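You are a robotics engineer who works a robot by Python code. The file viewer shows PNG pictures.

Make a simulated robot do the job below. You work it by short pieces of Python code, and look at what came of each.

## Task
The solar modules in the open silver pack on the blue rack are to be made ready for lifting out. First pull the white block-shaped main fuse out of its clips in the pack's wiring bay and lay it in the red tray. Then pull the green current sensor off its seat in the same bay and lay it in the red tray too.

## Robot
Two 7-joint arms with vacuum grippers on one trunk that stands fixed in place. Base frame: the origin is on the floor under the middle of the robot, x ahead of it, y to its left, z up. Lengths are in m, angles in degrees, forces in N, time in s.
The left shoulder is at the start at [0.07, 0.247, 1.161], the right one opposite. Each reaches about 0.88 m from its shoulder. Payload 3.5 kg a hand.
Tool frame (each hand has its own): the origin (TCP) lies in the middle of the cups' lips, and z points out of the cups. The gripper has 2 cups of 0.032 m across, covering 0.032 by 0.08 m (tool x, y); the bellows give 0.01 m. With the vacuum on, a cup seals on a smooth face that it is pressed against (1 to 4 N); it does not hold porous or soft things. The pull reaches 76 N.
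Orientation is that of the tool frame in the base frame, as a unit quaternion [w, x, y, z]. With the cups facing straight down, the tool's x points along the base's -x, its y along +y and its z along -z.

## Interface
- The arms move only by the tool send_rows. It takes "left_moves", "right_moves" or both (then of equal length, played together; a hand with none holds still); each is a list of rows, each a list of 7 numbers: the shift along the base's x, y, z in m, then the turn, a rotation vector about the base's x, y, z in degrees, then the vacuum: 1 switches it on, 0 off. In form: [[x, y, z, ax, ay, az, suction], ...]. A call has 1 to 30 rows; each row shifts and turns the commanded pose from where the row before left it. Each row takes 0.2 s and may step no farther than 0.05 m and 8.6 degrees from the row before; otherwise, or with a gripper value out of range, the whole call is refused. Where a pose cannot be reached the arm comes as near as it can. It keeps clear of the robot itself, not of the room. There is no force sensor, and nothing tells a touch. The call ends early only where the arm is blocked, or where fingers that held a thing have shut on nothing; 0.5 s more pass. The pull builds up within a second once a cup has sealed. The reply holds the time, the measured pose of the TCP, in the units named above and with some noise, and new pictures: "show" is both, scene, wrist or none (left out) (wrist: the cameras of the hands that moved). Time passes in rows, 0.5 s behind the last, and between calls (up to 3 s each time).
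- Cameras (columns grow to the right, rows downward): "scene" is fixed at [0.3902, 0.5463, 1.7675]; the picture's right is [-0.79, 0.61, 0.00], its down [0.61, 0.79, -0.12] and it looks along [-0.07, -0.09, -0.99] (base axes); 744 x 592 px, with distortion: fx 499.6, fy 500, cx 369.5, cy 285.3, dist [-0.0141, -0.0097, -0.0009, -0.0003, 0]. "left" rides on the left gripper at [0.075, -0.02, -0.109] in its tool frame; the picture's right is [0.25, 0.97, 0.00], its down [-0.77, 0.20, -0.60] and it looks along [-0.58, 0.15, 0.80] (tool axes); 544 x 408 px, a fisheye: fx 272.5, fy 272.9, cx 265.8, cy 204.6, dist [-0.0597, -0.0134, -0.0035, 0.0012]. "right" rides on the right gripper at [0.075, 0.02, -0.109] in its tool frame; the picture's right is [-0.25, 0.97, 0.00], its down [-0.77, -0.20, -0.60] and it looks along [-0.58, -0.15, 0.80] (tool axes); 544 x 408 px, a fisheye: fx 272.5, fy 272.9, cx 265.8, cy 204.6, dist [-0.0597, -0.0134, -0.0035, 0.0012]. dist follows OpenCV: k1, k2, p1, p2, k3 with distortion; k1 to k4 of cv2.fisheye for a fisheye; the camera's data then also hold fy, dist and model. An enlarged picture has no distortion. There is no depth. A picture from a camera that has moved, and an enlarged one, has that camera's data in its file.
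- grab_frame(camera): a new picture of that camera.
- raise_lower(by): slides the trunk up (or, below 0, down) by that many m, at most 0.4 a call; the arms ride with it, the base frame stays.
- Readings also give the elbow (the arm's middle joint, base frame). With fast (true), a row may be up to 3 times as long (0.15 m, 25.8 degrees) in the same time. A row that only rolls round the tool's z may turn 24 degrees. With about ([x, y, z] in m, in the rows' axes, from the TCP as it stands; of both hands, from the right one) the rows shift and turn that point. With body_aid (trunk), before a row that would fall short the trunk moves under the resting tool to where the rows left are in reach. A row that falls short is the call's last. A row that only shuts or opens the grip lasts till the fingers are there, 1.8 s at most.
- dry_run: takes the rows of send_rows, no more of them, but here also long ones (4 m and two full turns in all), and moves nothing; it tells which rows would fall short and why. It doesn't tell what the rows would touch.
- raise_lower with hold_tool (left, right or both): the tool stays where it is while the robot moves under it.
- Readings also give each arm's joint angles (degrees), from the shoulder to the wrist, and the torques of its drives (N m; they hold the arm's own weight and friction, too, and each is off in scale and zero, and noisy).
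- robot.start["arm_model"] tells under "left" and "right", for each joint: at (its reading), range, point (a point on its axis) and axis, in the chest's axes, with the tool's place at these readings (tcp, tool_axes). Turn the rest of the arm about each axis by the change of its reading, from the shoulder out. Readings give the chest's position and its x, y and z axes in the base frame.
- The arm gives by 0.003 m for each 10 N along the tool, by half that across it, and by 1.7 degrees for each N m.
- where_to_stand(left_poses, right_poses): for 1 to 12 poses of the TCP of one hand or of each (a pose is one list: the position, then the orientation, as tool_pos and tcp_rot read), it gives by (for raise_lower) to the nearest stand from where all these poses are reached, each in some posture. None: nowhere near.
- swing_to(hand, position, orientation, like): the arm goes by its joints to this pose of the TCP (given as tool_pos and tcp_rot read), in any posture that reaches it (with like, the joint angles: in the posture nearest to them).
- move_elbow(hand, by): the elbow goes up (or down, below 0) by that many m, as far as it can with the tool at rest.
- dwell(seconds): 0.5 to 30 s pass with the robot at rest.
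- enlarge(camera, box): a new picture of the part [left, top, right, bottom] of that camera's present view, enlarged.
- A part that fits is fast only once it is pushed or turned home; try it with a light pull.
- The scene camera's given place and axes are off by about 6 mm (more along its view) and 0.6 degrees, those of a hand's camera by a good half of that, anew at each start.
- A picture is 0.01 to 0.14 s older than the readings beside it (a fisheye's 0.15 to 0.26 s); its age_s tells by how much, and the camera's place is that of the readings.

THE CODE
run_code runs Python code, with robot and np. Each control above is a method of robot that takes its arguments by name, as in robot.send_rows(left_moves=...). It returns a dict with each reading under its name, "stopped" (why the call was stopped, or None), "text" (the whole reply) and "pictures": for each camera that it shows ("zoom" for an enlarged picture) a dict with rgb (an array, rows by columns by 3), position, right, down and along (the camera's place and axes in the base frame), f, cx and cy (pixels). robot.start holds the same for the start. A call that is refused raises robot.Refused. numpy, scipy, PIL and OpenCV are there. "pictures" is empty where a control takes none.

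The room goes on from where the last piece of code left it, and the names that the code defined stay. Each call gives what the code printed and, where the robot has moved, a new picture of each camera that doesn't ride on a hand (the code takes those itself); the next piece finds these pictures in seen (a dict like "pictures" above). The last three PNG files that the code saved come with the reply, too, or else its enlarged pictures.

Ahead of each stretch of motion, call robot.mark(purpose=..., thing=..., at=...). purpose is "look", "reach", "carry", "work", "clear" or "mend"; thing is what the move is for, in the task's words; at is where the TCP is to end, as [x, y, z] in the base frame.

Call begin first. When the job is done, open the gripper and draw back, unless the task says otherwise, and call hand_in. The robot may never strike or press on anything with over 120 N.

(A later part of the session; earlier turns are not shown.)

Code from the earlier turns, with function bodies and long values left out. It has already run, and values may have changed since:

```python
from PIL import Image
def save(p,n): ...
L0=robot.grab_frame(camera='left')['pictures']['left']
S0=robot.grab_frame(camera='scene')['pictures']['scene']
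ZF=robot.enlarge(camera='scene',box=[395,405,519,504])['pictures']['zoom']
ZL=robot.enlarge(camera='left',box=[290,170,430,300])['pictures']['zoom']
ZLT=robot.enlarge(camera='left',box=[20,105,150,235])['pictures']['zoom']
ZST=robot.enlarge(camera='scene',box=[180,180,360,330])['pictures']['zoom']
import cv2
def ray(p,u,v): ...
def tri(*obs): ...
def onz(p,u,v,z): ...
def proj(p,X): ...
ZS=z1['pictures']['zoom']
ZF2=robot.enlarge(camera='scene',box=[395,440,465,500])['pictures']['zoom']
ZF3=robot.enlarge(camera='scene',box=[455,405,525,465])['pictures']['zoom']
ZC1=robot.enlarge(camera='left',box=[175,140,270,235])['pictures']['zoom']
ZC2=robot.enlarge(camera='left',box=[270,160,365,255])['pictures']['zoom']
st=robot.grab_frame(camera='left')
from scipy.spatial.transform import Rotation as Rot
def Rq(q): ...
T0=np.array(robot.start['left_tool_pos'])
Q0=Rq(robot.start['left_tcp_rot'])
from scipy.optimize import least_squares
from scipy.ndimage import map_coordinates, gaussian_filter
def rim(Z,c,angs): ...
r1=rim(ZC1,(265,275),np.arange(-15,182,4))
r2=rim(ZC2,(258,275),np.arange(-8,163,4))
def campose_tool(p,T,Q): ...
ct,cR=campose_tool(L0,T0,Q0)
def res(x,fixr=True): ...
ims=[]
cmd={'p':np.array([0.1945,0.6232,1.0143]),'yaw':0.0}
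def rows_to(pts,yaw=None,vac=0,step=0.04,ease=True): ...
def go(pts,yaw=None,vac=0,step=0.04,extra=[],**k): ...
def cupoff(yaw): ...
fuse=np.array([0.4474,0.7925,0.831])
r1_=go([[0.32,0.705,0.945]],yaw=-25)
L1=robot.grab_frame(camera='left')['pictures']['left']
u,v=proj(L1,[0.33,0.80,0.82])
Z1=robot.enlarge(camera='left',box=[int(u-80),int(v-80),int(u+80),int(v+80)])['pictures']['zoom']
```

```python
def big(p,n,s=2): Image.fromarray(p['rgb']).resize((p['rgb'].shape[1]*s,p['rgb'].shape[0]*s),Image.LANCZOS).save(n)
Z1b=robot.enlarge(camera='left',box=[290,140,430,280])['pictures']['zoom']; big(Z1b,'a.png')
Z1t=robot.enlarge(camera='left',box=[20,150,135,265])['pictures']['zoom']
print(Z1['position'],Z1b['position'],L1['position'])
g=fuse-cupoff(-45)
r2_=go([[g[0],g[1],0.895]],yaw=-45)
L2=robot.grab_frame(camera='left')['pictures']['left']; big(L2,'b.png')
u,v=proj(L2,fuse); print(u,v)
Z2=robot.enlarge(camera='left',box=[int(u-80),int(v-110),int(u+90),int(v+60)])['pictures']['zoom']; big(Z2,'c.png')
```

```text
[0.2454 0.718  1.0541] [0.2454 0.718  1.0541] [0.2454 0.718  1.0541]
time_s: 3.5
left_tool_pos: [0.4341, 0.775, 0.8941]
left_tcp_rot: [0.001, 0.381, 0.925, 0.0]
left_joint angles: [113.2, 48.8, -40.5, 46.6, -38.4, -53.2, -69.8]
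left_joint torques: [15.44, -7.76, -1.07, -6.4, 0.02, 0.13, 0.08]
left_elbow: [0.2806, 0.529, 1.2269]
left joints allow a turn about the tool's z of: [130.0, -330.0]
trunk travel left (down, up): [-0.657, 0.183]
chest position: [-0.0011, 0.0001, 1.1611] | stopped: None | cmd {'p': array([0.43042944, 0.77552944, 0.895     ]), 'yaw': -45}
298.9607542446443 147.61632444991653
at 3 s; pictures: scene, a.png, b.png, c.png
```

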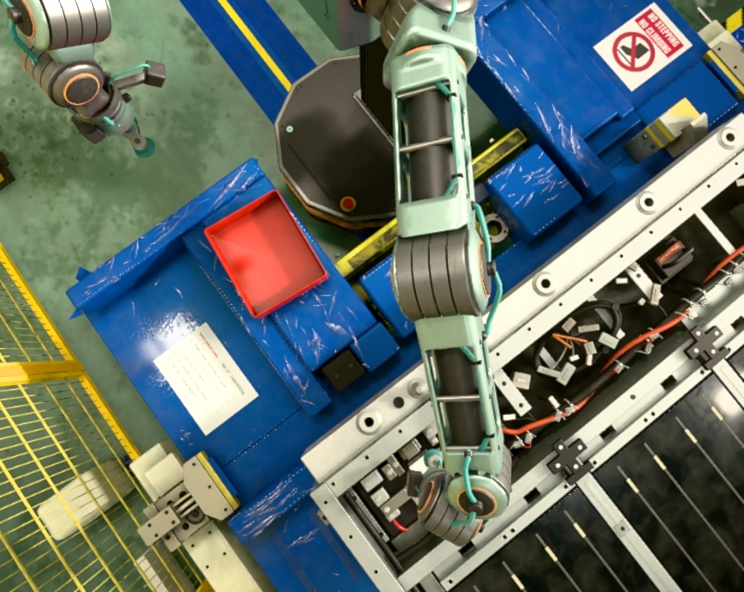

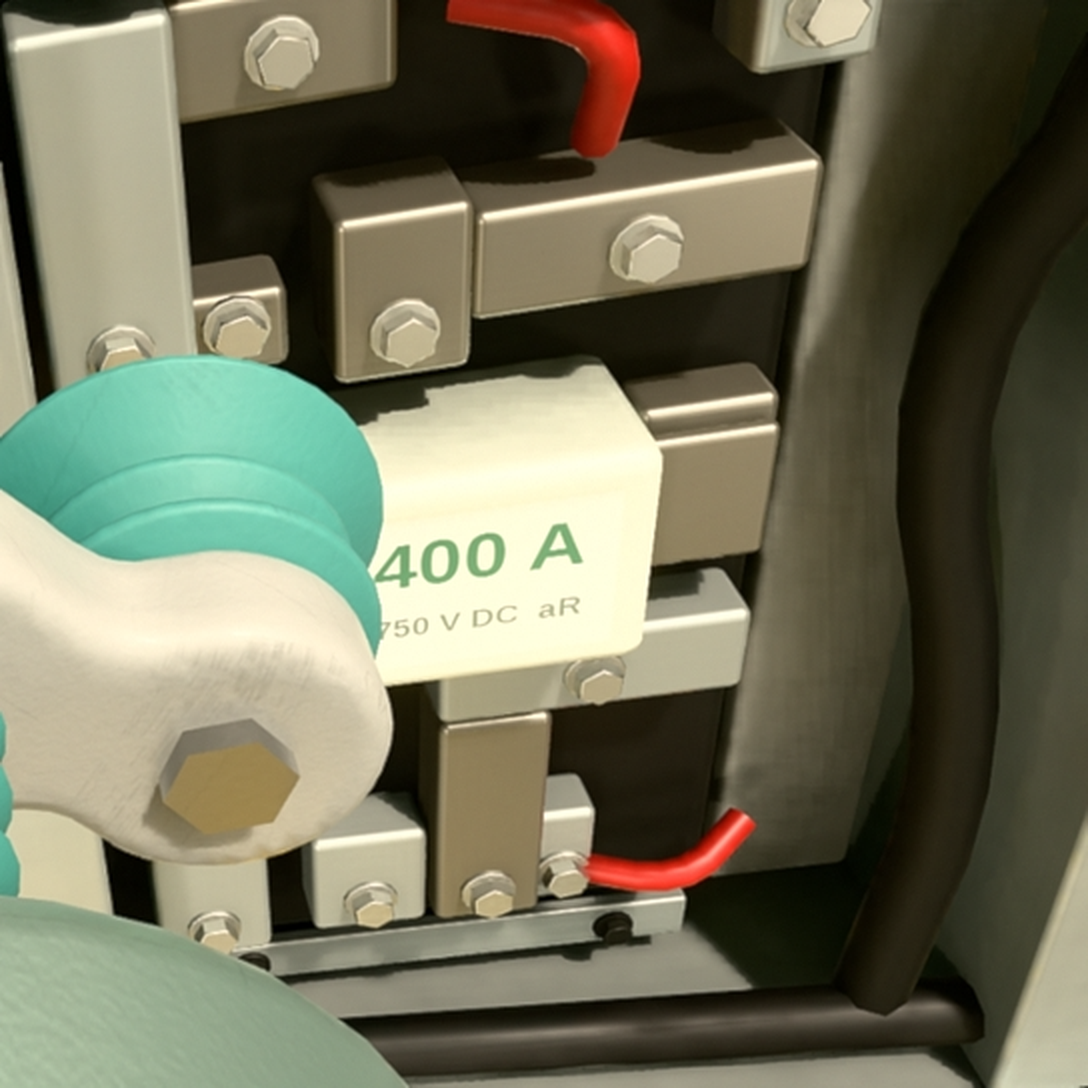

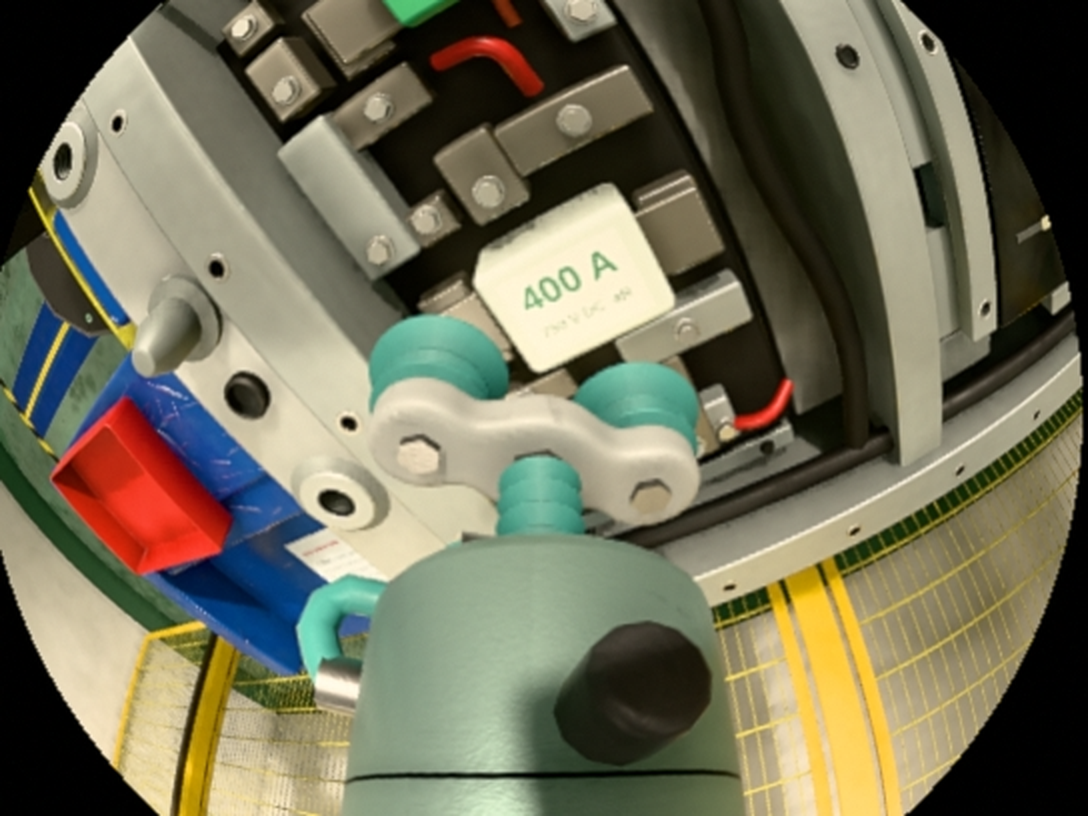

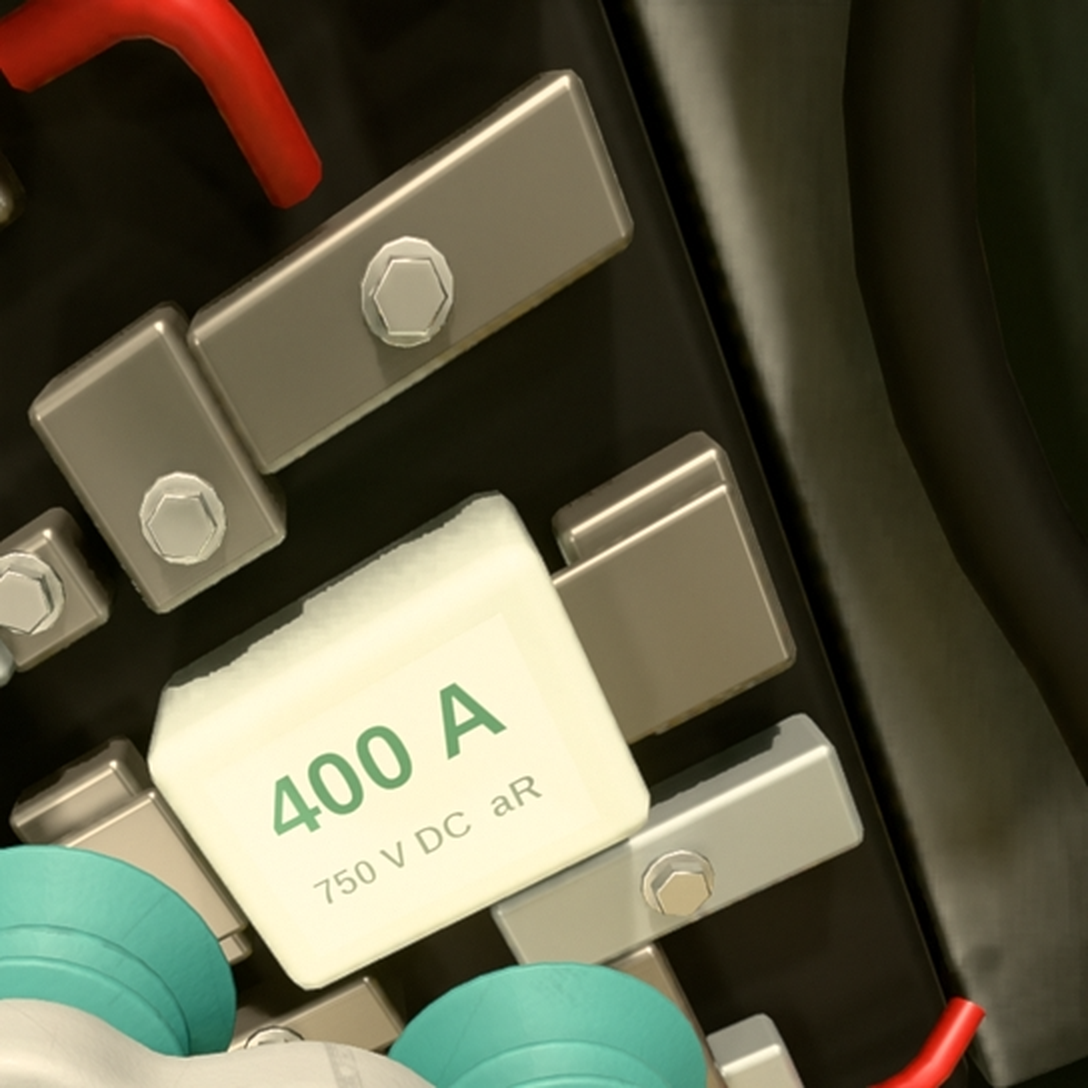

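```python
h=lambda u,v:(u/2-0.25,v/2-0.25)
poses=[(T0,Q0)]+[(np.array(r['left_tool_pos']),Rq(r['left_tcp_rot'])) for r in (r1_,r2_)]
for (T,Q),p in zip(poses,(L0,L1,L2)): print(campose_tool(p,T,Q)[0])
ctn=np.array([0.075,-0.02,-0.109])
cRn=Rot.from_matrix([campose_tool(p,T,Q)[1] for (T,Q),p in zip(poses,(L0,L1,L2))]).mean().as_matrix()
def toolpose(p):
    Q=Rot.from_matrix(np.array([p['right'],p['down'],p['along']]).T@cRn.T).as_matrix(); return p['position']-Q@ctn,Q
for p in (L0,L1,L2): T,Q=toolpose(p); print(T.round(4),Rot.from_matrix(Q@np.diag([-1,1,-1])).as_rotvec(degrees=True).round(2))
OBS={
'bA':[('s',ZF,376,363),(0,ZL,191,288),(1,Z1,*h(412,967)),(1,Z1b,*h(653,256)),(2,Z2,*h(410,297))],
'bB':[('s',ZF,283,284),(1,Z1b,*h(410,341)),(2,Z2,*h(183,524))],
'bC':[('s',ZF,505,353),(0,ZL,258,249),(1,Z1,*h(526,816)),(2,L2,*h(581,8))],
'bD':[('s',ZF,138,551),(1,Z1b,*h(600,685)),(2,Z2,*h(682,893))],
'bE':[('s',ZF,365,141),(1,Z1b,*h(285,59)),(2,L2,*h(377,107))],
'bF':[('s',ZF,236,208),(1,Z1b,*h(240,334)),(2,Z2,*h(22,597))],
'bG':[('s',ZF,397,38),(1,Z1,*h(88,755)),(2,L2,*h(284,90))],
'Aap':[('s',ZF2,441,340),(1,Z1b,*h(560,524)),(2,Z2,*h(452,685)),(0,ZL,137,350)],
'Aft':[('s',ZF2,421,387),(1,Z1b,*h(580,564)),(2,Z2,*h(503,724))],
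'4ft':[('s',ZF2,322,257),(1,Z1b,*h(405,586)),(2,Z2,*h(312,830))],
'c1':[('s',ZF3,375,250),(1,Z1,*h(383,610)),(0,ZL,243,170)],
'c2':[('s',ZF3,423,310),(1,Z1,*h(460,596)),(0,ZL,271,175)],
'c3':[('s',ZF3,374,350),(1,Z1,*h(454,663)),(0,ZL,261,197)],
'c4':[('s',ZF3,327,290),(1,Z1,*h(378,678)),(0,ZL,233,192)],
'hi':[('s',ZS,531,441),(0,ZL,356,361),(1,Z1,*h(882,979)),(2,L2,*h(848,56))],
'hw':[('s',ZS,348,81),(1,L1,*h(531,345)),(2,L2,*h(217,268))],
'k1':[('s',ZS,632,83),(0,ZL,331,21),(1,Z1,*h(414,80))],
'wire':[('s',ZF,561,63),(0,ZL,215,108),(1,Z1,*h(262,519))],
't1':[('s',ZST,117,202),(0,ZLT,238,360)],
't2':[('s',ZST,397,41),(0,ZLT,178,202)],
't3':[('s',ZST,596,377),(0,ZLT,449,283)],
't4':[('s',ZST,314,539),(0,ZLT,451,411)],
'tf':[('s',ZST,148,220),(0,ZLT,272,339)],
}
VP=[]
for (T,Q),p in zip(poses,(L0,L1,L2)):
    T2,Q2=toolpose(p); VP.append(((T+T2)/2,Rot.from_matrix([Q,Q2]).mean().as_matrix()))
def corr(p,view,x,TQ=None):
    q=dict(p)
    if view=='s':
        R=Rot.from_rotvec(x[10:13]).as_matrix()@np.array([p['right'],p['down'],p['along']]).T; pos=p['position']+x[7:10]
    else:
        if TQ is None:
            T,Q=VP[view]; e=x[13+6*view:19+6*view]; T=T+e[:3]; Q=Rot.from_rotvec(e[3:]).as_matrix()@Q
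        else: T,Q=TQ
        R=Q@Rot.from_rotvec(x[3:6]).as_matrix()@cRn; pos=T+Q@(ctn+x[:3])
    q['position']=pos;q['right'],q['down'],q['along']=R.T; return q
def solveBA():
    names=list(OBS); n0=13+6*len(VP)
    def f(x):
        out=[]
        t=ctn+x[:3]; R=Rot.from_rotvec(x[3:6]).as_matrix()@cRn
        for Z,pts,s in ((ZC1,r1,-1),(ZC2,r2,1)):
            d=np.c_[(pts[:,0]-Z['cx'])/Z['f'],(pts[:,1]-Z['cy'])/Z['f'],np.ones(len(pts))]@R.T
            P=t+d*((-0.0005-t[2])/d[:,2])[:,None]
            out+=list((np.hypot(P[:,0],P[:,1]-s*0.024)-(0.016+x[6]))/0.0003)
        for i,n in enumerate(names):
            X=x[n0+3*i:n0+3*i+3]
            for view,p,u,v in OBS[n]: out+=list((proj(corr(p,view,x),X)-[u,v])/(2.0 if n[0]=='t' or view=='s' else 1.0))
        out+=list(x[:3]/0.004)+list(x[3:6]/np.radians(0.4))+[x[6]/0.001]+list(x[7:10]/0.007)+list(x[10:13]/np.radians(0.6))
        for k in range(len(VP)): out+=list(x[13+6*k:16+6*k]/0.0006)+list(x[16+6*k:19+6*k]/np.radians(0.12))
        return np.array(out)
    x0=np.r_[np.zeros(n0),np.concatenate([tri(*[o[1:] for o in OBS[n]])[0] for n in names])]
    s=least_squares(f,x0,loss='soft_l1',x_scale=0.001); x=s.x
    print('cam',x[:3].round(4),np.degrees(x[3:6]).round(2),x[6].round(4),'scene',x[7:10].round(4),np.degrees(x[10:13]).round(2),'rms',np.std(s.fun), np.abs(s.fun).max())
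    sd=np.sqrt(np.diag(np.linalg.inv(s.jac.T@s.jac)))
    PT={n:x[n0+3*i:n0+3*i+3] for i,n in enumerate(names)}
    for i,n in enumerate(names): print(n,PT[n].round(4),sd[n0+3*i:n0+3*i+3].round(4))
    print(x[13:n0].reshape(-1,6).round(4))
    return x,PT
XB,PT=solveBA()
zf=np.mean([PT[k][2] for k in ('Aap','Aft','4ft')]); zc=np.mean([PT[k][2] for k in ('c1','c2','c3','c4')]); print(zf,zc)
for uv in [(152,775),(540,570),(652,825),(303,993)]: print('fuse',onz(corr(Z2,2,XB),*h(*uv),zf))
for uv in [(348,118),(534,378),(354,520),(165,262)]: print('fuse s',onz(corr(ZF2,'s',XB),*uv,zf))
for uv in [(322,568),(514,534),(490,738),(324,772)]: print('cs',onz(corr(Z1,1,XB),*h(*uv),zc))
for uv in [(374,175),(488,320),(333,446),(214,301)]: print('cs s',onz(corr(ZF3,'s',XB),*uv,zc))
```

```text
[ 0.0744     -0.01871876 -0.10936278]
[ 0.07588564 -0.02061461 -0.10847952]
[ 0.07497646 -0.02054966 -0.10865446]
[0.1949 0.6246 1.0142] [ 0.01 -0.02  0.06]
[0.3212 0.7041 0.9447] [ -0.13   0.29 -25.16]
[0.4337 0.7744 0.8938] [ -0.11  -0.11 -44.75]
cam [-0.0027  0.0003  0.0059] [ 0.28 -0.09  0.22] 0.0004 scene [-0.0002 -0.0043 -0.0004] [-0.26  0.21  0.56] rms 0.41606832776595337 2.494428506400027
bA [0.392  0.8131 0.8206] [0.0007 0.0007 0.0013]
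bB [0.3997 0.7765 0.822 ] [0.0007 0.0006 0.0012]
bC [0.3575 0.8349 0.8196] [0.0008 0.0008 0.0014]
bD [0.4848 0.8128 0.8186] [0.0011 0.0008 0.0016]
bE [0.3524 0.76   0.8149] [0.0008 0.0007 0.0014]
bF [0.3976 0.7511 0.8158] [0.0007 0.0007 0.0012]
bG [0.3251 0.7396 0.8217] [0.0007 0.0007 0.0015]
Aap [0.4311 0.7977 0.8339] [0.0008 0.0007 0.0013]
Aft [0.4387 0.8013 0.8357] [0.0009 0.0007 0.0014]
4ft [0.4391 0.7727 0.8352] [0.0008 0.0006 0.0012]
c1 [0.3052 0.796  0.8315] [0.0007 0.0008 0.0014]
c2 [0.3051 0.8099 0.8312] [0.0007 0.0008 0.0014]
c3 [0.3169 0.8097 0.833 ] [0.0007 0.0008 0.0014]
c4 [0.317  0.7957 0.8333] [0.0007 0.0008 0.0014]
hi [0.3997 0.9061 0.8428] [0.001  0.0012 0.0017]
hw [0.3611 0.6938 0.8495] [0.0008 0.0009 0.0014]
k1 [0.2313 0.7969 0.8258] [0.0007 0.0008 0.0014]
wire [0.2884 0.7783 0.8132] [0.0007 0.0008 0.0016]
t1 [0.5217 0.1347 0.7236] [0.0028 0.0038 0.0049]
t2 [0.3479 0.1531 0.7222] [0.0021 0.0038 0.0047]
t3 [0.3713 0.3681 0.7203] [0.0017 0.0023 0.0047]
t4 [0.5429 0.3477 0.7223] [0.0024 0.0024 0.0049]
tf [0.5187 0.1383 0.6842] [0.0028 0.004  0.0054]
[[ 0.0001 -0.0001  0.0002 -0.     -0.0013 -0.0001]
 [-0.      0.0001 -0.0002 -0.0004  0.0009 -0.0004]
 [-0.0001  0.      0.      0.0003 -0.0001  0.0001]]
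0.8349220631939417 0.832238112521386
fuse [0.4218 0.7582 0.8349]
fuse [0.4234 0.8134 0.8349]
fuse [0.462  0.8128 0.8349]
fuse [0.4619 0.7581 0.8349]
fuse s [0.4199 0.7559 0.8349]
fuse s [0.4211 0.8132 0.8349]
fuse s [0.463  0.8129 0.8349]
fuse s [0.4627 0.7558 0.8349]
cs [0.2954 0.7841 0.8322]
cs [0.2962 0.818  0.8322]
cs [0.3332 0.8188 0.8322]
cs [0.334  0.7862 0.8322]
cs s [0.2969 0.785  0.8322]
cs s [0.2965 0.8184 0.8322]
cs s [0.3338 0.8187 0.8322]
cs s [0.3351 0.7849 0.8322]
at 3 s; pictures: none, as the robot has not moved
```

```python
fuse=np.array([0.442,0.785,0.835]); cs=np.array([0.3152,0.8018,0.832])
cmd['p']=VP[2][0].copy()
g=fuse-cupoff(-45)
robot.mark(purpose='reach',thing='white main fuse',at=list(map(float,g)))
r3_=go([[g[0],g[1],0.846]],step=0.03)
Z3=robot.enlarge(camera='left',box=[225,90,395,260])['pictures']['zoom']
def TQ(r,p):
    T2,Q2=toolpose(p); return (np.array(r['left_tool_pos'])+T2)/2,Rot.from_matrix([Rq(r['left_tcp_rot']),Q2]).mean().as_matrix()
def overlay(Z,r,z,name):
    T,Q=TQ(r,Z); q=corr(Z,0,XB,(T,Q)); im=cv2.resize(Z['rgb'],None,fx=2,fy=2,interpolation=cv2.INTER_CUBIC)
    c=T+Q@[0,0.024,0]; print('cup',c.round(4))
    for a in np.linspace(0,2*np.pi,60):
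        u,v=proj(q,[c[0]+0.016*np.cos(a),c[1]+0.016*np.sin(a),z]); cv2.circle(im,(int(round(2*u+.5)),int(round(2*v+.5))),2,(255,0,0),-1)
    Image.fromarray(im).save(name); return q
q3=overlay(Z3,r3_,0.835,'a.png')
L3=robot.grab_frame(camera='left')['pictures']['left']; big(L3,'b.png')
```

```text
time_s: 4.5
left_tool_pos: [0.4227, 0.7697, 0.8467]
left_tcp_rot: [0.001, 0.381, 0.925, 0.0]
left_joint angles: [107.2, 49.1, -38.1, 48.3, -37.9, -47.4, -70.6]
left_joint torques: [16.18, -6.21, -2.21, -5.35, -0.08, 0.26, 0.0]
left_elbow: [0.2907, 0.5272, 1.2046]
left joints allow a turn about the tool's z of: [140.0, -340.0]
trunk travel left (down, up): [-0.657, 0.183]
chest position: [-0.001, 0.0005, 1.1611] | stopped: None | cmd {'p': array([0.42502944, 0.76802944, 0.846     ]), 'yaw': -45}
cup [0.4401 0.7864 0.8462]
at 4 s; pictures: scene, a.png, b.png
```

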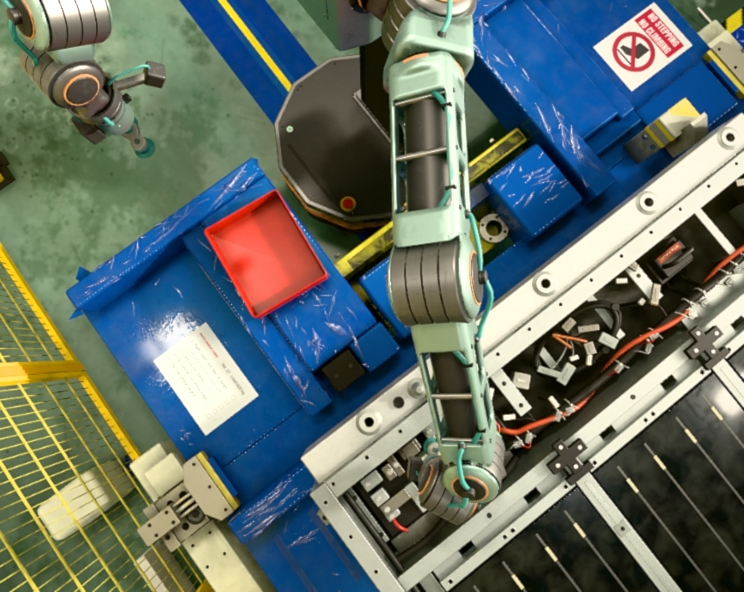

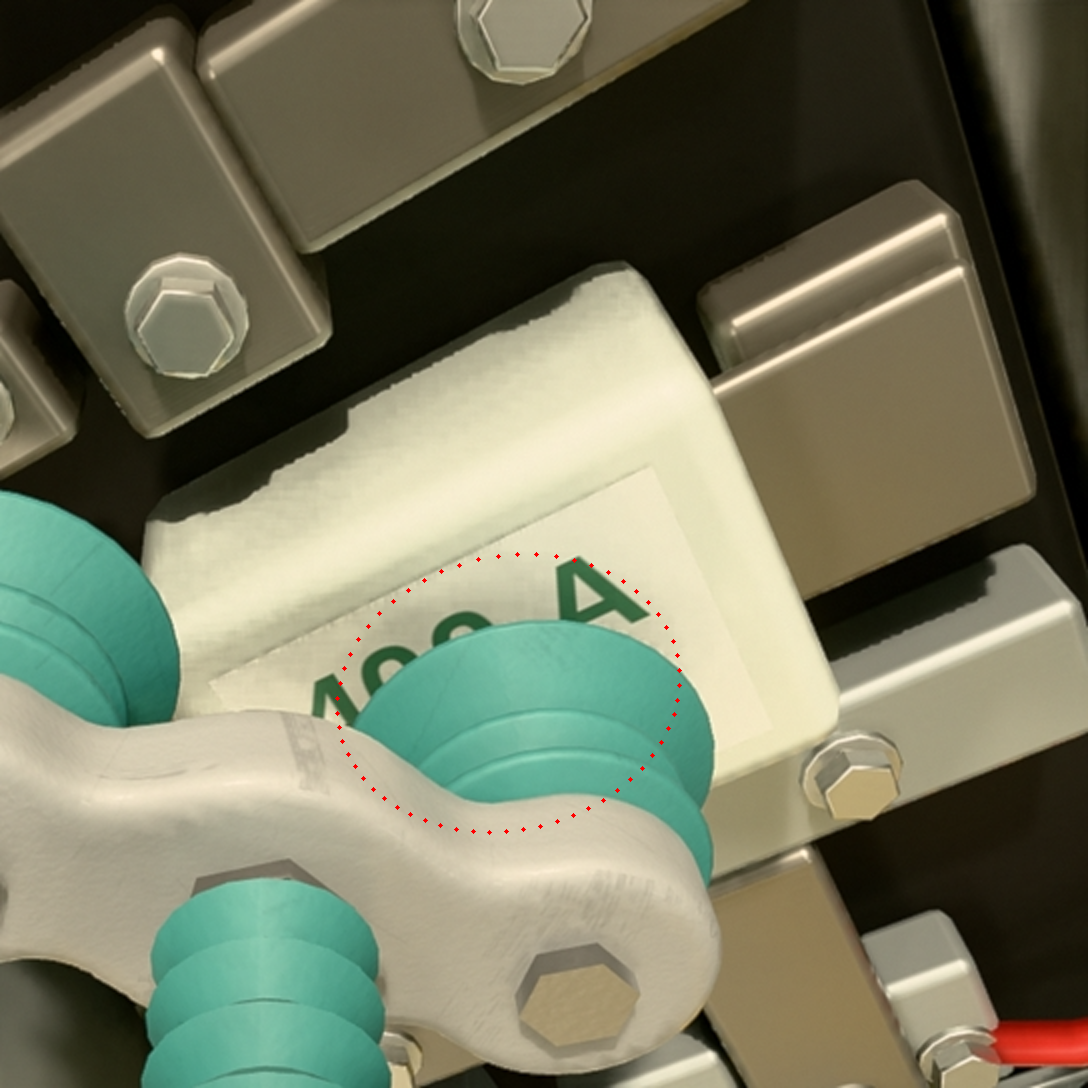

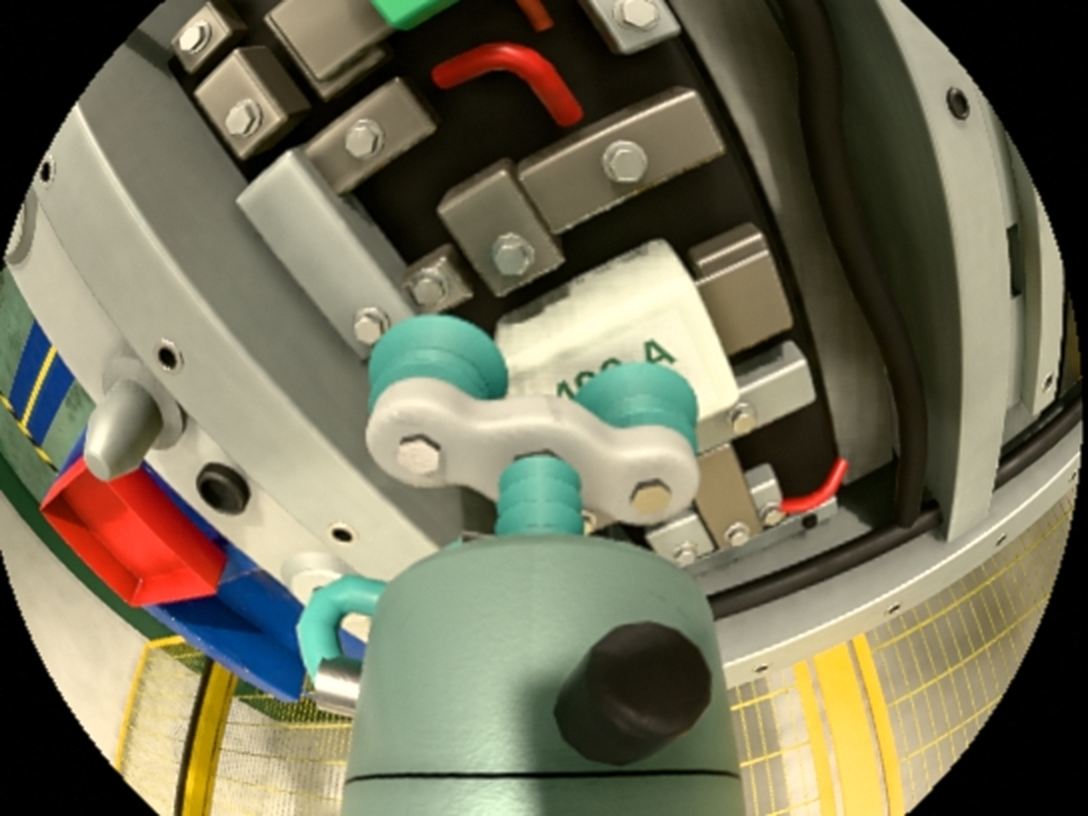

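```python
VP.append(TQ(r3_,Z3))
OBS['bA'].append((3,Z3,*h(531,22))); OBS['bB'].append((3,Z3,*h(187,333))); OBS['bD'].append((3,Z3,*h(862,793)))
OBS['Aap'].append((3,Z3,*h(570,559))); OBS['Aft'].append((3,Z3,*h(645,617)))
OBS['bC'].append((3,L3,*h(638,12))); OBS['bE'].append((3,L3,*h(362,138))); OBS['bG'].append((3,L3,*h(240,120))); OBS['hi'].append((3,L3,*h(958,103))); OBS['hw'].append((3,L3,*h(167,355)))
OBS['pin']=[(2,L2,*h(145,360)),(3,L3,*h(97,462)),('s',ZS,304,32)]
OBS['blade']=[(2,Z2,*h(795,658)),(3,Z3,*h(1035,495)),(1,Z1b,*h(759,550))]
OBS['clipbase']=[(2,Z2,*h(700,432)),(3,Z3,*h(915,180)),(1,Z1b,*h(756,364))]
OBS['fusebot']=[(2,Z2,*h(494,491)),(3,Z3,*h(626,261)),(1,Z1b,*h(594,356))]
XB,PT=solveBA()
zf=np.mean([PT[k][2] for k in ('Aap','Aft','4ft')]); zc=np.mean([PT[k][2] for k in ('c1','c2','c3','c4')]); print(zf,zc)
q3=corr(Z3,3,XB)
for uv in [(210,680),(652,466),(767,733),(843,727)]: print(onz(q3,*h(*uv),zf))
for uv in [(348,118),(534,378),(354,520),(165,262)]: print('fuse s',onz(corr(ZF2,'s',XB),*uv,zf))
for uv in [(322,568),(514,534),(490,738),(324,772)]: print('cs',onz(corr(Z1,1,XB),*h(*uv),zc))
for uv in [(91,100),(202,10),(273,106),(163,196),(553,502),(443,592)]: print('blade',onz(corr(ZF2,'s',XB),*uv,PT['blade'][2]))
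```

```text
cam [-0.0028  0.0003  0.0057] [0.31 0.01 0.22] 0.0004 scene [-0.0009 -0.0046 -0.001 ] [-0.24  0.2   0.55] rms 0.4672467549406767 2.44524655747756
bA [0.3915 0.813  0.8206] [0.0008 0.0005 0.0011]
bB [0.3991 0.7764 0.8222] [0.0008 0.0005 0.001 ]
bC [0.357  0.8348 0.8196] [0.0008 0.0006 0.0012]
bD [0.4843 0.8129 0.8185] [0.0012 0.0006 0.0012]
bE [0.3518 0.76   0.815 ] [0.0007 0.0005 0.0011]
bF [0.397  0.7511 0.8158] [0.0008 0.0005 0.001 ]
bG [0.3245 0.7395 0.8221] [0.0007 0.0006 0.0011]
Aap [0.4305 0.7976 0.8338] [0.0009 0.0005 0.001 ]
Aft [0.4381 0.8012 0.8357] [0.001  0.0005 0.0011]
4ft [0.4386 0.7726 0.8351] [0.0009 0.0005 0.001 ]
c1 [0.3048 0.7959 0.8316] [0.0007 0.0007 0.0013]
c2 [0.3047 0.8098 0.8313] [0.0007 0.0007 0.0013]
c3 [0.3164 0.8096 0.8331] [0.0007 0.0007 0.0013]
c4 [0.3166 0.7956 0.8334] [0.0007 0.0007 0.0013]
hi [0.3991 0.9059 0.8427] [0.001  0.0011 0.0015]
hw [0.3604 0.6939 0.8496] [0.0008 0.0008 0.0011]
k1 [0.2308 0.7968 0.826 ] [0.0007 0.0008 0.0014]
wire [0.2879 0.7782 0.8133] [0.0008 0.0007 0.0015]
t1 [0.521  0.1351 0.7235] [0.0027 0.0038 0.0047]
t2 [0.3473 0.1537 0.7225] [0.002  0.0038 0.0045]
t3 [0.3707 0.3683 0.7205] [0.0017 0.0022 0.0046]
t4 [0.5422 0.348  0.7221] [0.0023 0.0023 0.0047]
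tf [0.5179 0.1387 0.6841] [0.0027 0.0039 0.0052]
pin [0.364  0.6554 0.8689] [0.0008 0.0013 0.0012]
blade [0.4586 0.8393 0.8151] [0.0013 0.0007 0.0016]
clipbase [0.4277 0.84   0.8025] [0.001  0.0006 0.0016]
fusebot [0.4211 0.8129 0.8022] [0.0011 0.0006 0.0016]
[[ 0.0001  0.      0.0002  0.0003 -0.0014 -0.    ]
 [-0.0002  0.0001 -0.0003 -0.0006  0.001  -0.0001]
 [-0.0005 -0.0001  0.      0.0005 -0.      0.0001]
 [ 0.0009  0.0001  0.     -0.0001  0.0002 -0.0001]]
0.8348508984056955 0.8323539678820926
[0.4248 0.7635 0.8349]
[0.4248 0.8072 0.8349]
[0.4569 0.8065 0.8349]
[0.4599 0.813  0.8349]
fuse s [0.4193 0.7559 0.8349]
fuse s [0.4206 0.8131 0.8349]
fuse s [0.4624 0.8128 0.8349]
fuse s [0.4621 0.7557 0.8349]
cs [0.2949 0.784  0.8324]
cs [0.2957 0.8179 0.8324]
cs [0.3327 0.8187 0.8324]
cs [0.3335 0.7861 0.8324]
blade [0.4567 0.7284 0.8151]
blade [0.4298 0.728  0.8151]
blade [0.4299 0.7501 0.8151]
blade [0.4566 0.7505 0.8151]
blade [0.4322 0.8385 0.8151]
blade [0.4586 0.8388 0.8151]
at 4 s; pictures: none, as the robot has not moved
```

```python
cmd['p']=VP[3][0]+XB[31:34]
fuse=np.array([0.4411,0.785,0.835]); g=fuse-cupoff(-45)
HOLD=lambda n,v:[[0,0,0,0,0,0,v]]*n
r4_=go([[g[0],g[1],0.8308]],step=0.008,vac=1,extra=HOLD(3,1))
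Z4=robot.enlarge(camera='left',box=[225,90,395,260])['pictures']['zoom']
q4=overlay(Z4,r4_,0.835,'a.png')
```

```text
time_s: 5.8
left_tool_pos: [0.4209, 0.7695, 0.8341]
left_tcp_rot: [0.006, 0.382, 0.924, 0.01]
left_joint angles: [105.7, 48.9, -38.0, 49.3, -37.6, -44.1, -71.1]
left_joint torques: [2.01, -1.86, 1.74, 2.83, 0.09, 0.77, 0.07]
left_elbow: [0.2881, 0.5294, 1.1962]
left joints allow a turn about the tool's z of: [140.0, -340.0]
trunk travel left (down, up): [-0.657, 0.183]
chest position: [-0.0009, -0.0008, 1.161] | stopped: None | cmd {'p': array([0.42412944, 0.76802944, 0.8308    ]), 'yaw': -45}
cup [0.4378 0.7859 0.8343]
at 6 s; pictures: scene, a.png
```

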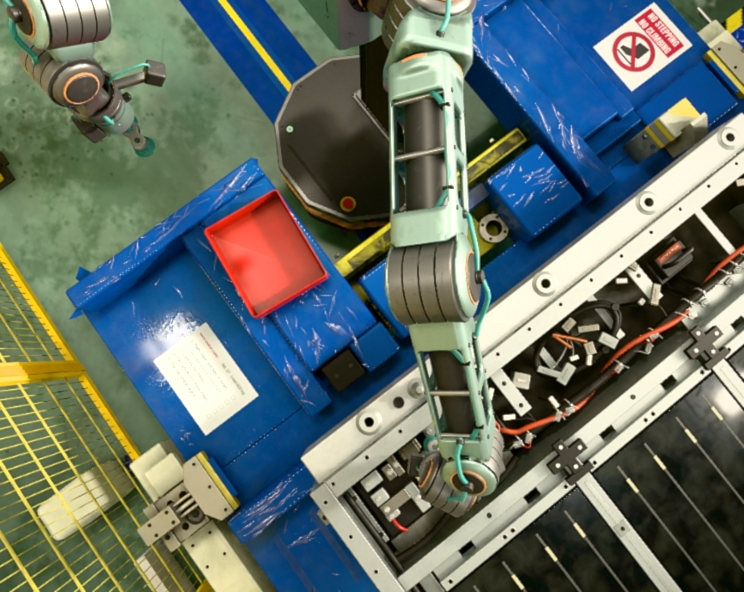

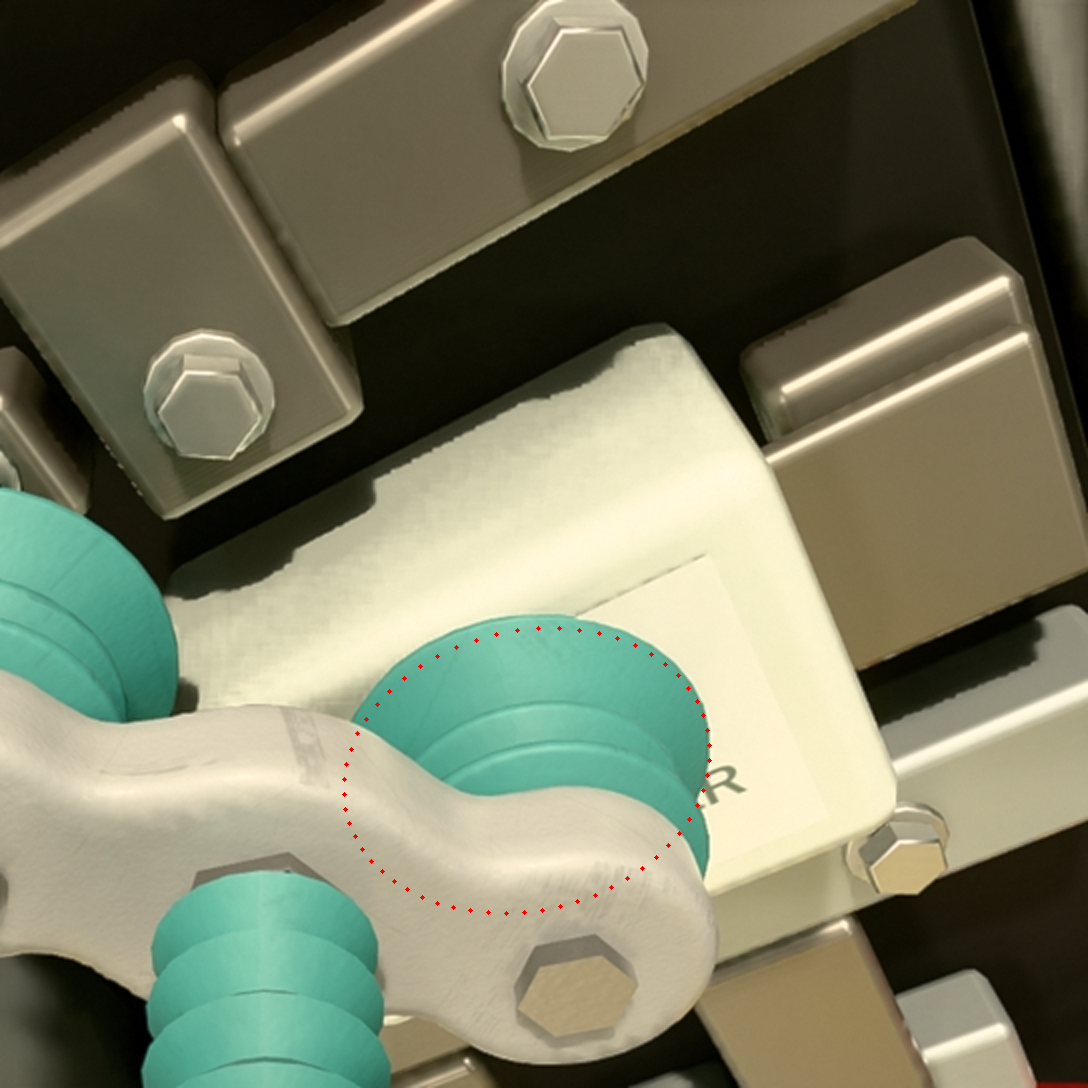

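```python
robot.mark(purpose='work',thing='white main fuse',at=[float(g[0]),float(g[1]),0.875])
r5_=go([[g[0],g[1],0.875]],step=0.007,vac=1)
L5=robot.grab_frame(camera='left')['pictures']['left']; big(L5,'b.png')
Z5=robot.enlarge(camera='left',box=[225,90,395,260])['pictures']['zoom']; big(Z5,'a.png')
```

```text
time_s: 8.8
left_tool_pos: [0.4219, 0.7675, 0.877]
left_tcp_rot: [0.001, 0.381, 0.925, 0.002]
left_joint angles: [113.0, 47.2, -43.4, 52.2, -39.2, -47.6, -70.6]
left_joint torques: [4.06, -1.52, 0.36, 2.84, -0.08, -0.05, 0.03]
left_elbow: [0.2916, 0.5253, 1.226]
left joints allow a turn about the tool's z of: [140.0, -340.0]
trunk travel left (down, up): [-0.657, 0.183]
chest position: [0.0003, -0.0002, 1.16] | stopped: None | cmd {'p': array([0.42412944, 0.76802944, 0.875     ]), 'yaw': -45}
at 9 s; pictures: scene, b.png, a.png
```

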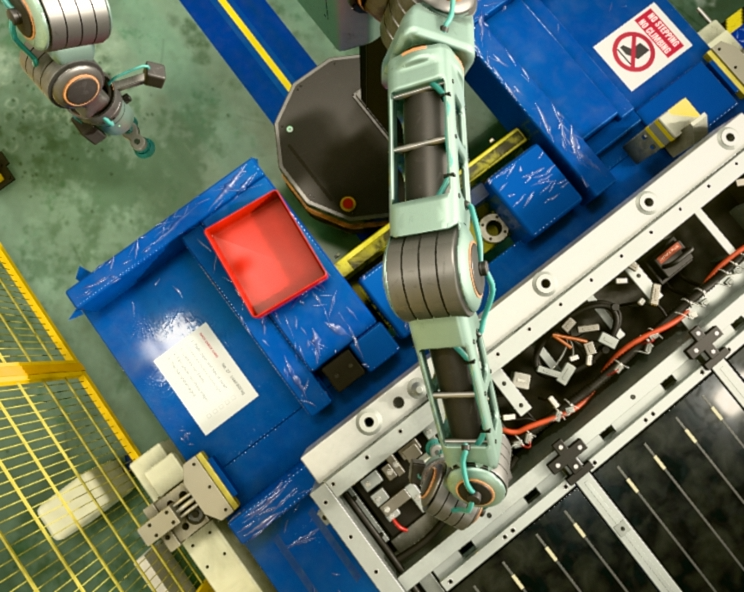

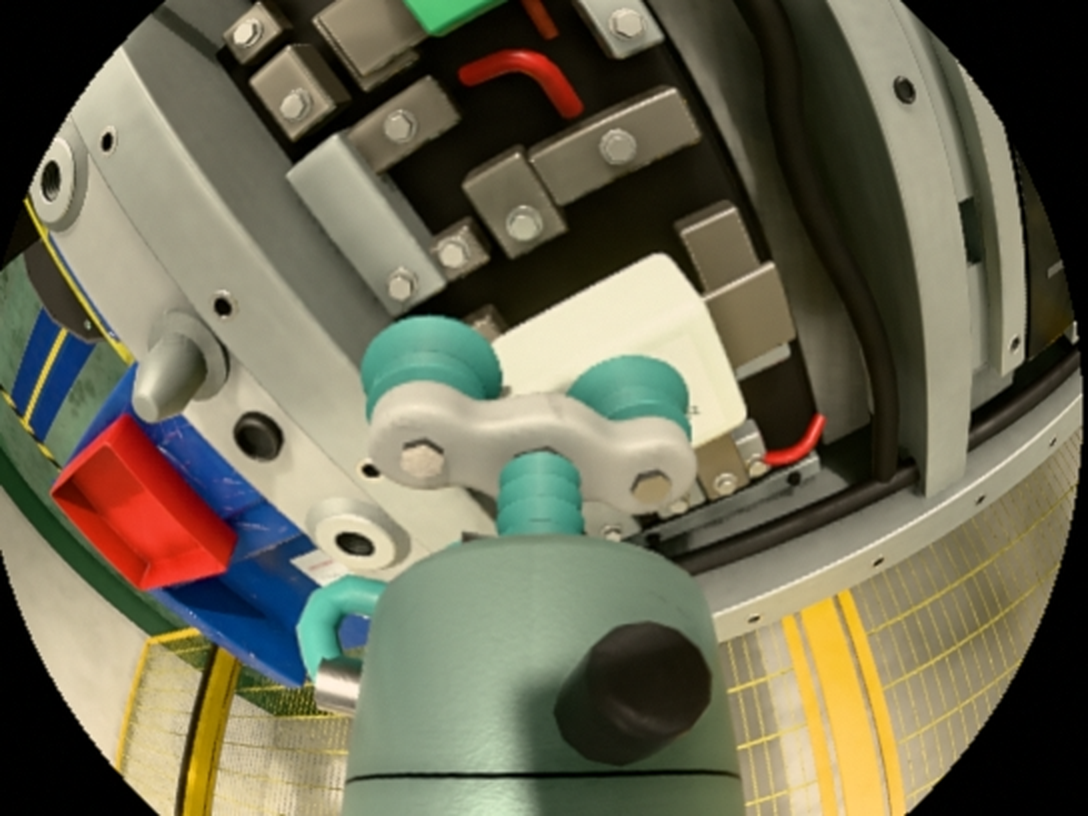

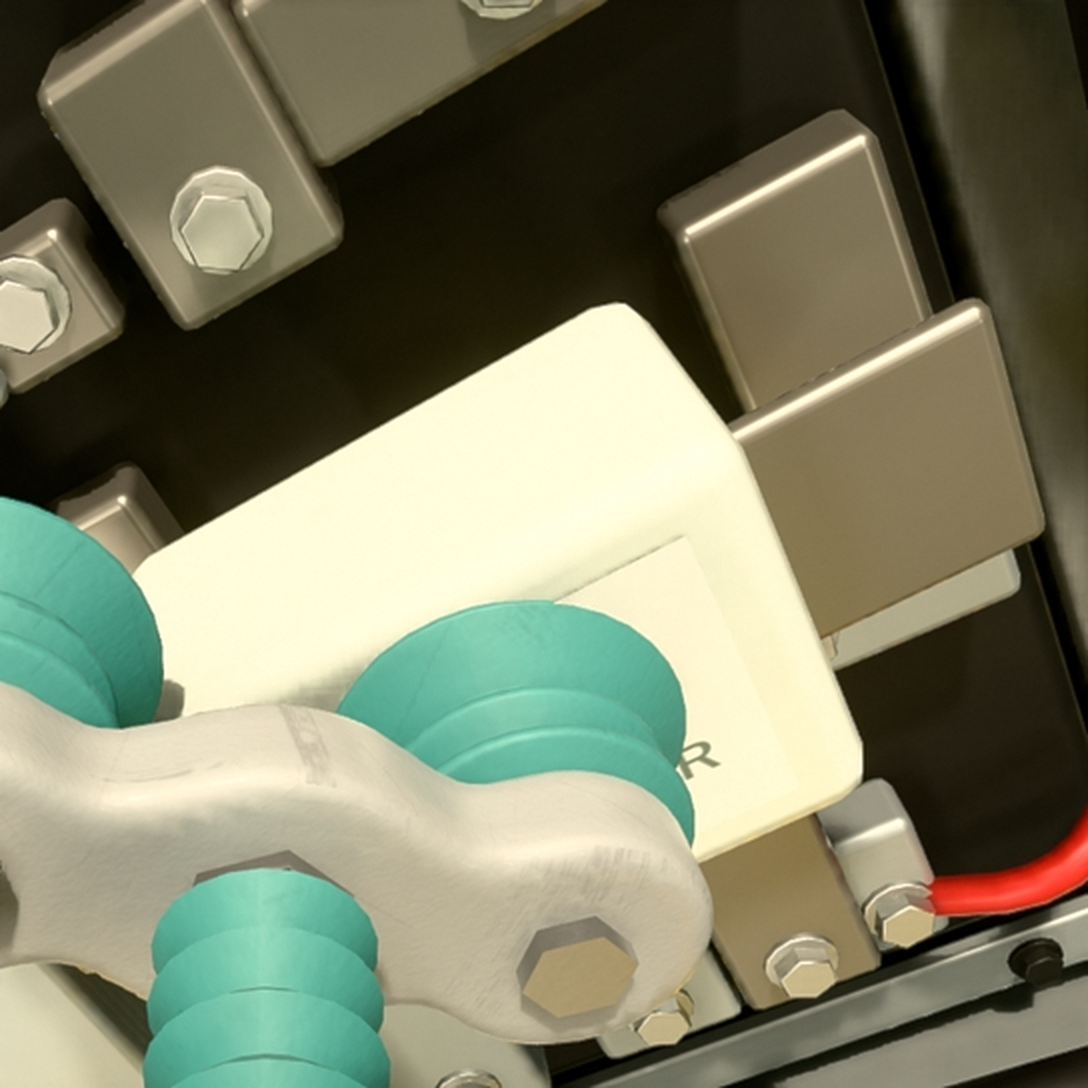

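```python
pf=np.array([0.478,0.268,0.72])-cupoff(-51)
path=[[g[0],g[1],0.945],[0.44,0.56,0.945],[pf[0],pf[1]+0.02,0.83],[pf[0],pf[1],0.785]]
rows=rows_to(path,-51,1,0.035); print(len(rows),max(np.linalg.norm(r[:3]) for r in rows))
d=robot.dry_run(left_moves=rows); print(d['text'])
if 'every row is in reach' in d['text']:
    robot.mark(purpose='carry',thing='white main fuse',at=list(map(float,pf)))
    r6_=go(path,yaw=-51,vac=1,step=0.035)
    L6=robot.grab_frame(camera='left')['pictures']['left']; big(L6,'a.png')
    R6=robot.grab_frame(camera='right')['pictures']['right']; big(R6,'b.png')
```

```text
23 0.03434587489152351
every row is in reach
time_s: 14.1
left_tool_pos: [0.4555, 0.2516, 0.7867]
left_tcp_rot: [-0.002, 0.428, 0.904, -0.001]
left_joint angles: [117.7, -10.5, -12.1, 114.0, -15.7, -4.4, -46.0]
left_joint torques: [8.1, 2.08, 0.62, 1.13, -0.02, -0.12, -0.01]
left_elbow: [0.3956, 0.1868, 1.2971]
left joints allow a turn about the tool's z of: [50.0, -230.0]
trunk travel left (down, up): [-0.657, 0.183]
chest position: [0.0002, 0.0, 1.1603] | stopped: None | cmd {'p': array([0.4593485 , 0.25289631, 0.785     ]), 'yaw': -51}
at 14 s; pictures: scene, a.png, b.png
```

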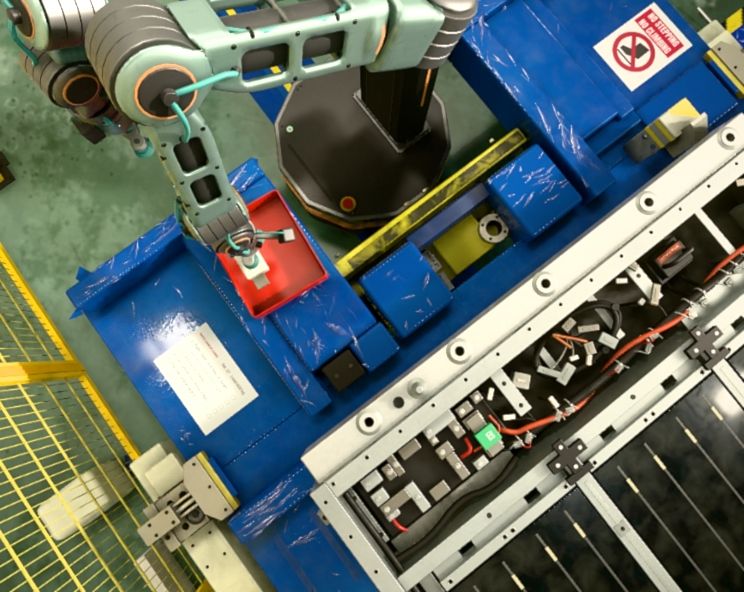

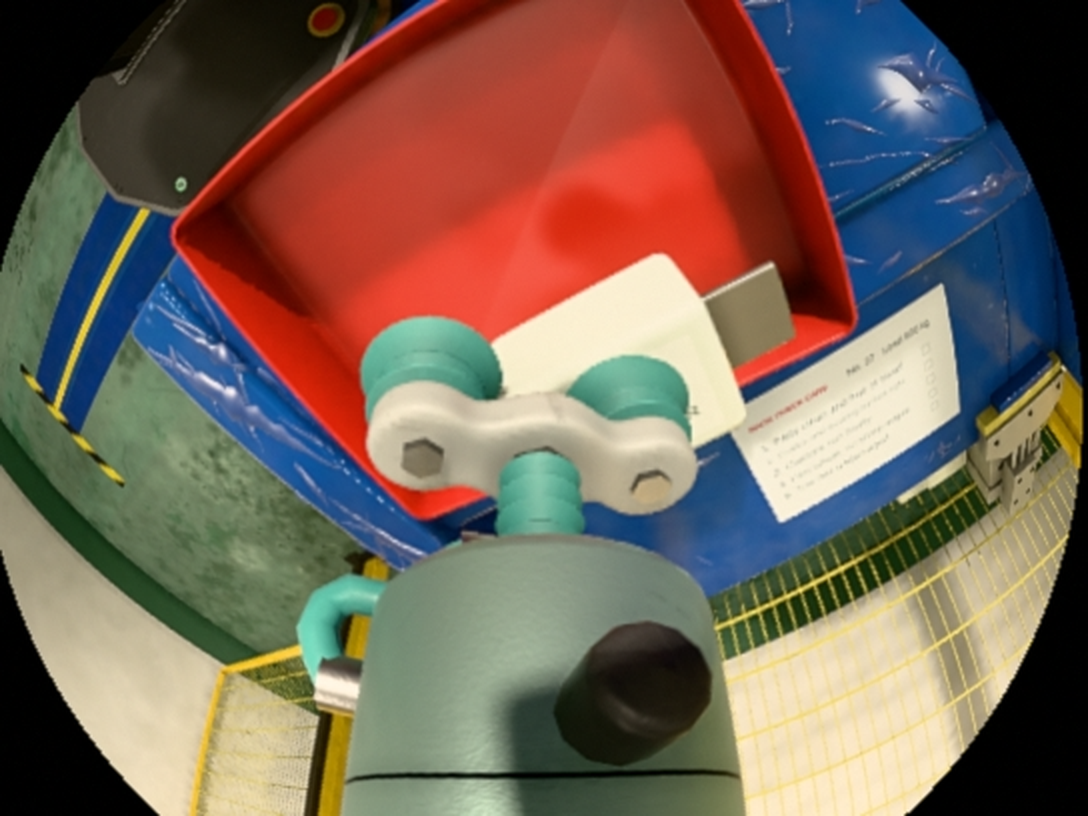

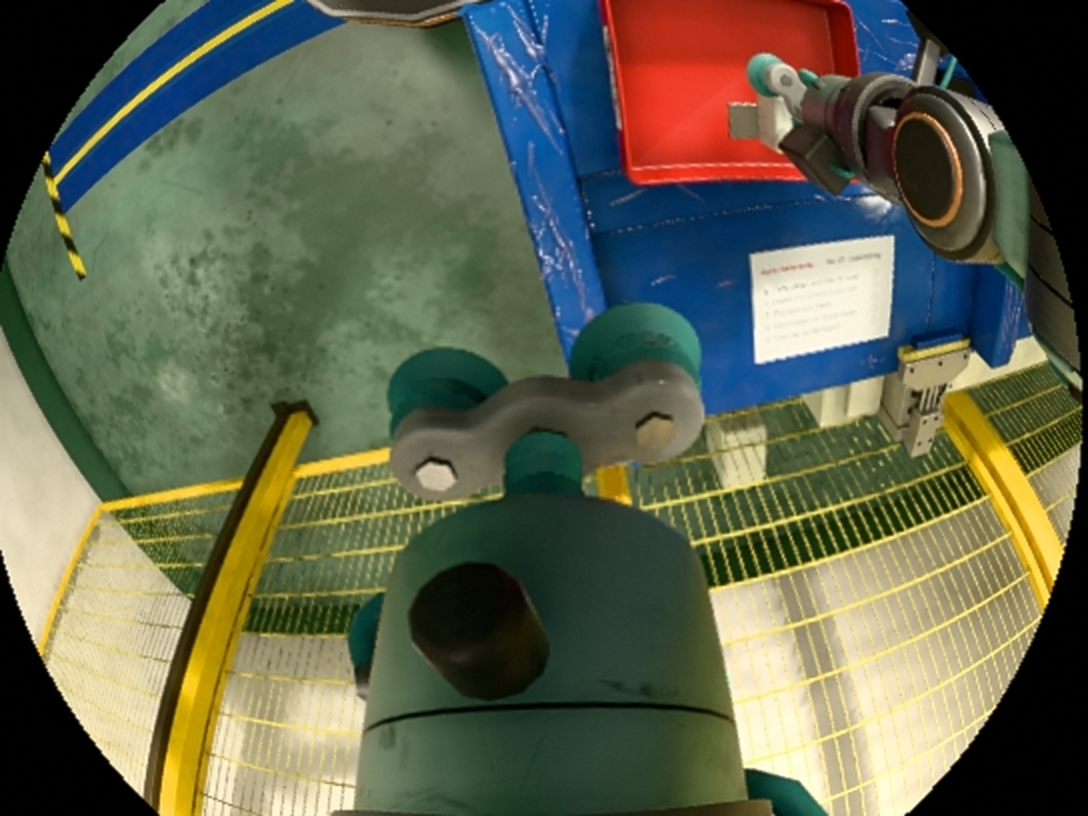

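```python
Z6=robot.enlarge(camera='left',box=[75,55,185,165])['pictures']['zoom']
def enh(p,n):
    im=p['rgb'].astype(float); lab=cv2.cvtColor(p['rgb'],cv2.COLOR_RGB2LAB); lab[...,0]=cv2.createCLAHE(4,(4,4)).apply(lab[...,0])
    big({'rgb':cv2.cvtColor(lab,cv2.COLOR_LAB2RGB)},n)
enh(Z6,'a.png'); enh(ZST,'b.png'); enh(Z1t,'c.png')
q6=corr(L6,0,XB,TQ(r6_,L6)); qs=corr(ZST,'s',XB); ql=corr(ZLT,0,XB)
print(tri((q6,*h(175,236)),(qs,397,41),(ql,178,202)))
print(tri((q6,*h(853,325)),(qs,314,539),(ql,451,411)))
print(tri((q6,*h(425,517)),(qs,117,202),(ql,238,360)))
```

```text
(array([0.3474, 0.1542, 0.7216]), [0.002, 0.0013, 0.0011])
(array([0.5412, 0.3479, 0.7209]), [0.0024, 0.0013, 0.0015])
(array([0.5213, 0.1349, 0.7204]), [0.0034, 0.0011, 0.0025])
at 14 s; pictures: a.png, b.png, c.png
```

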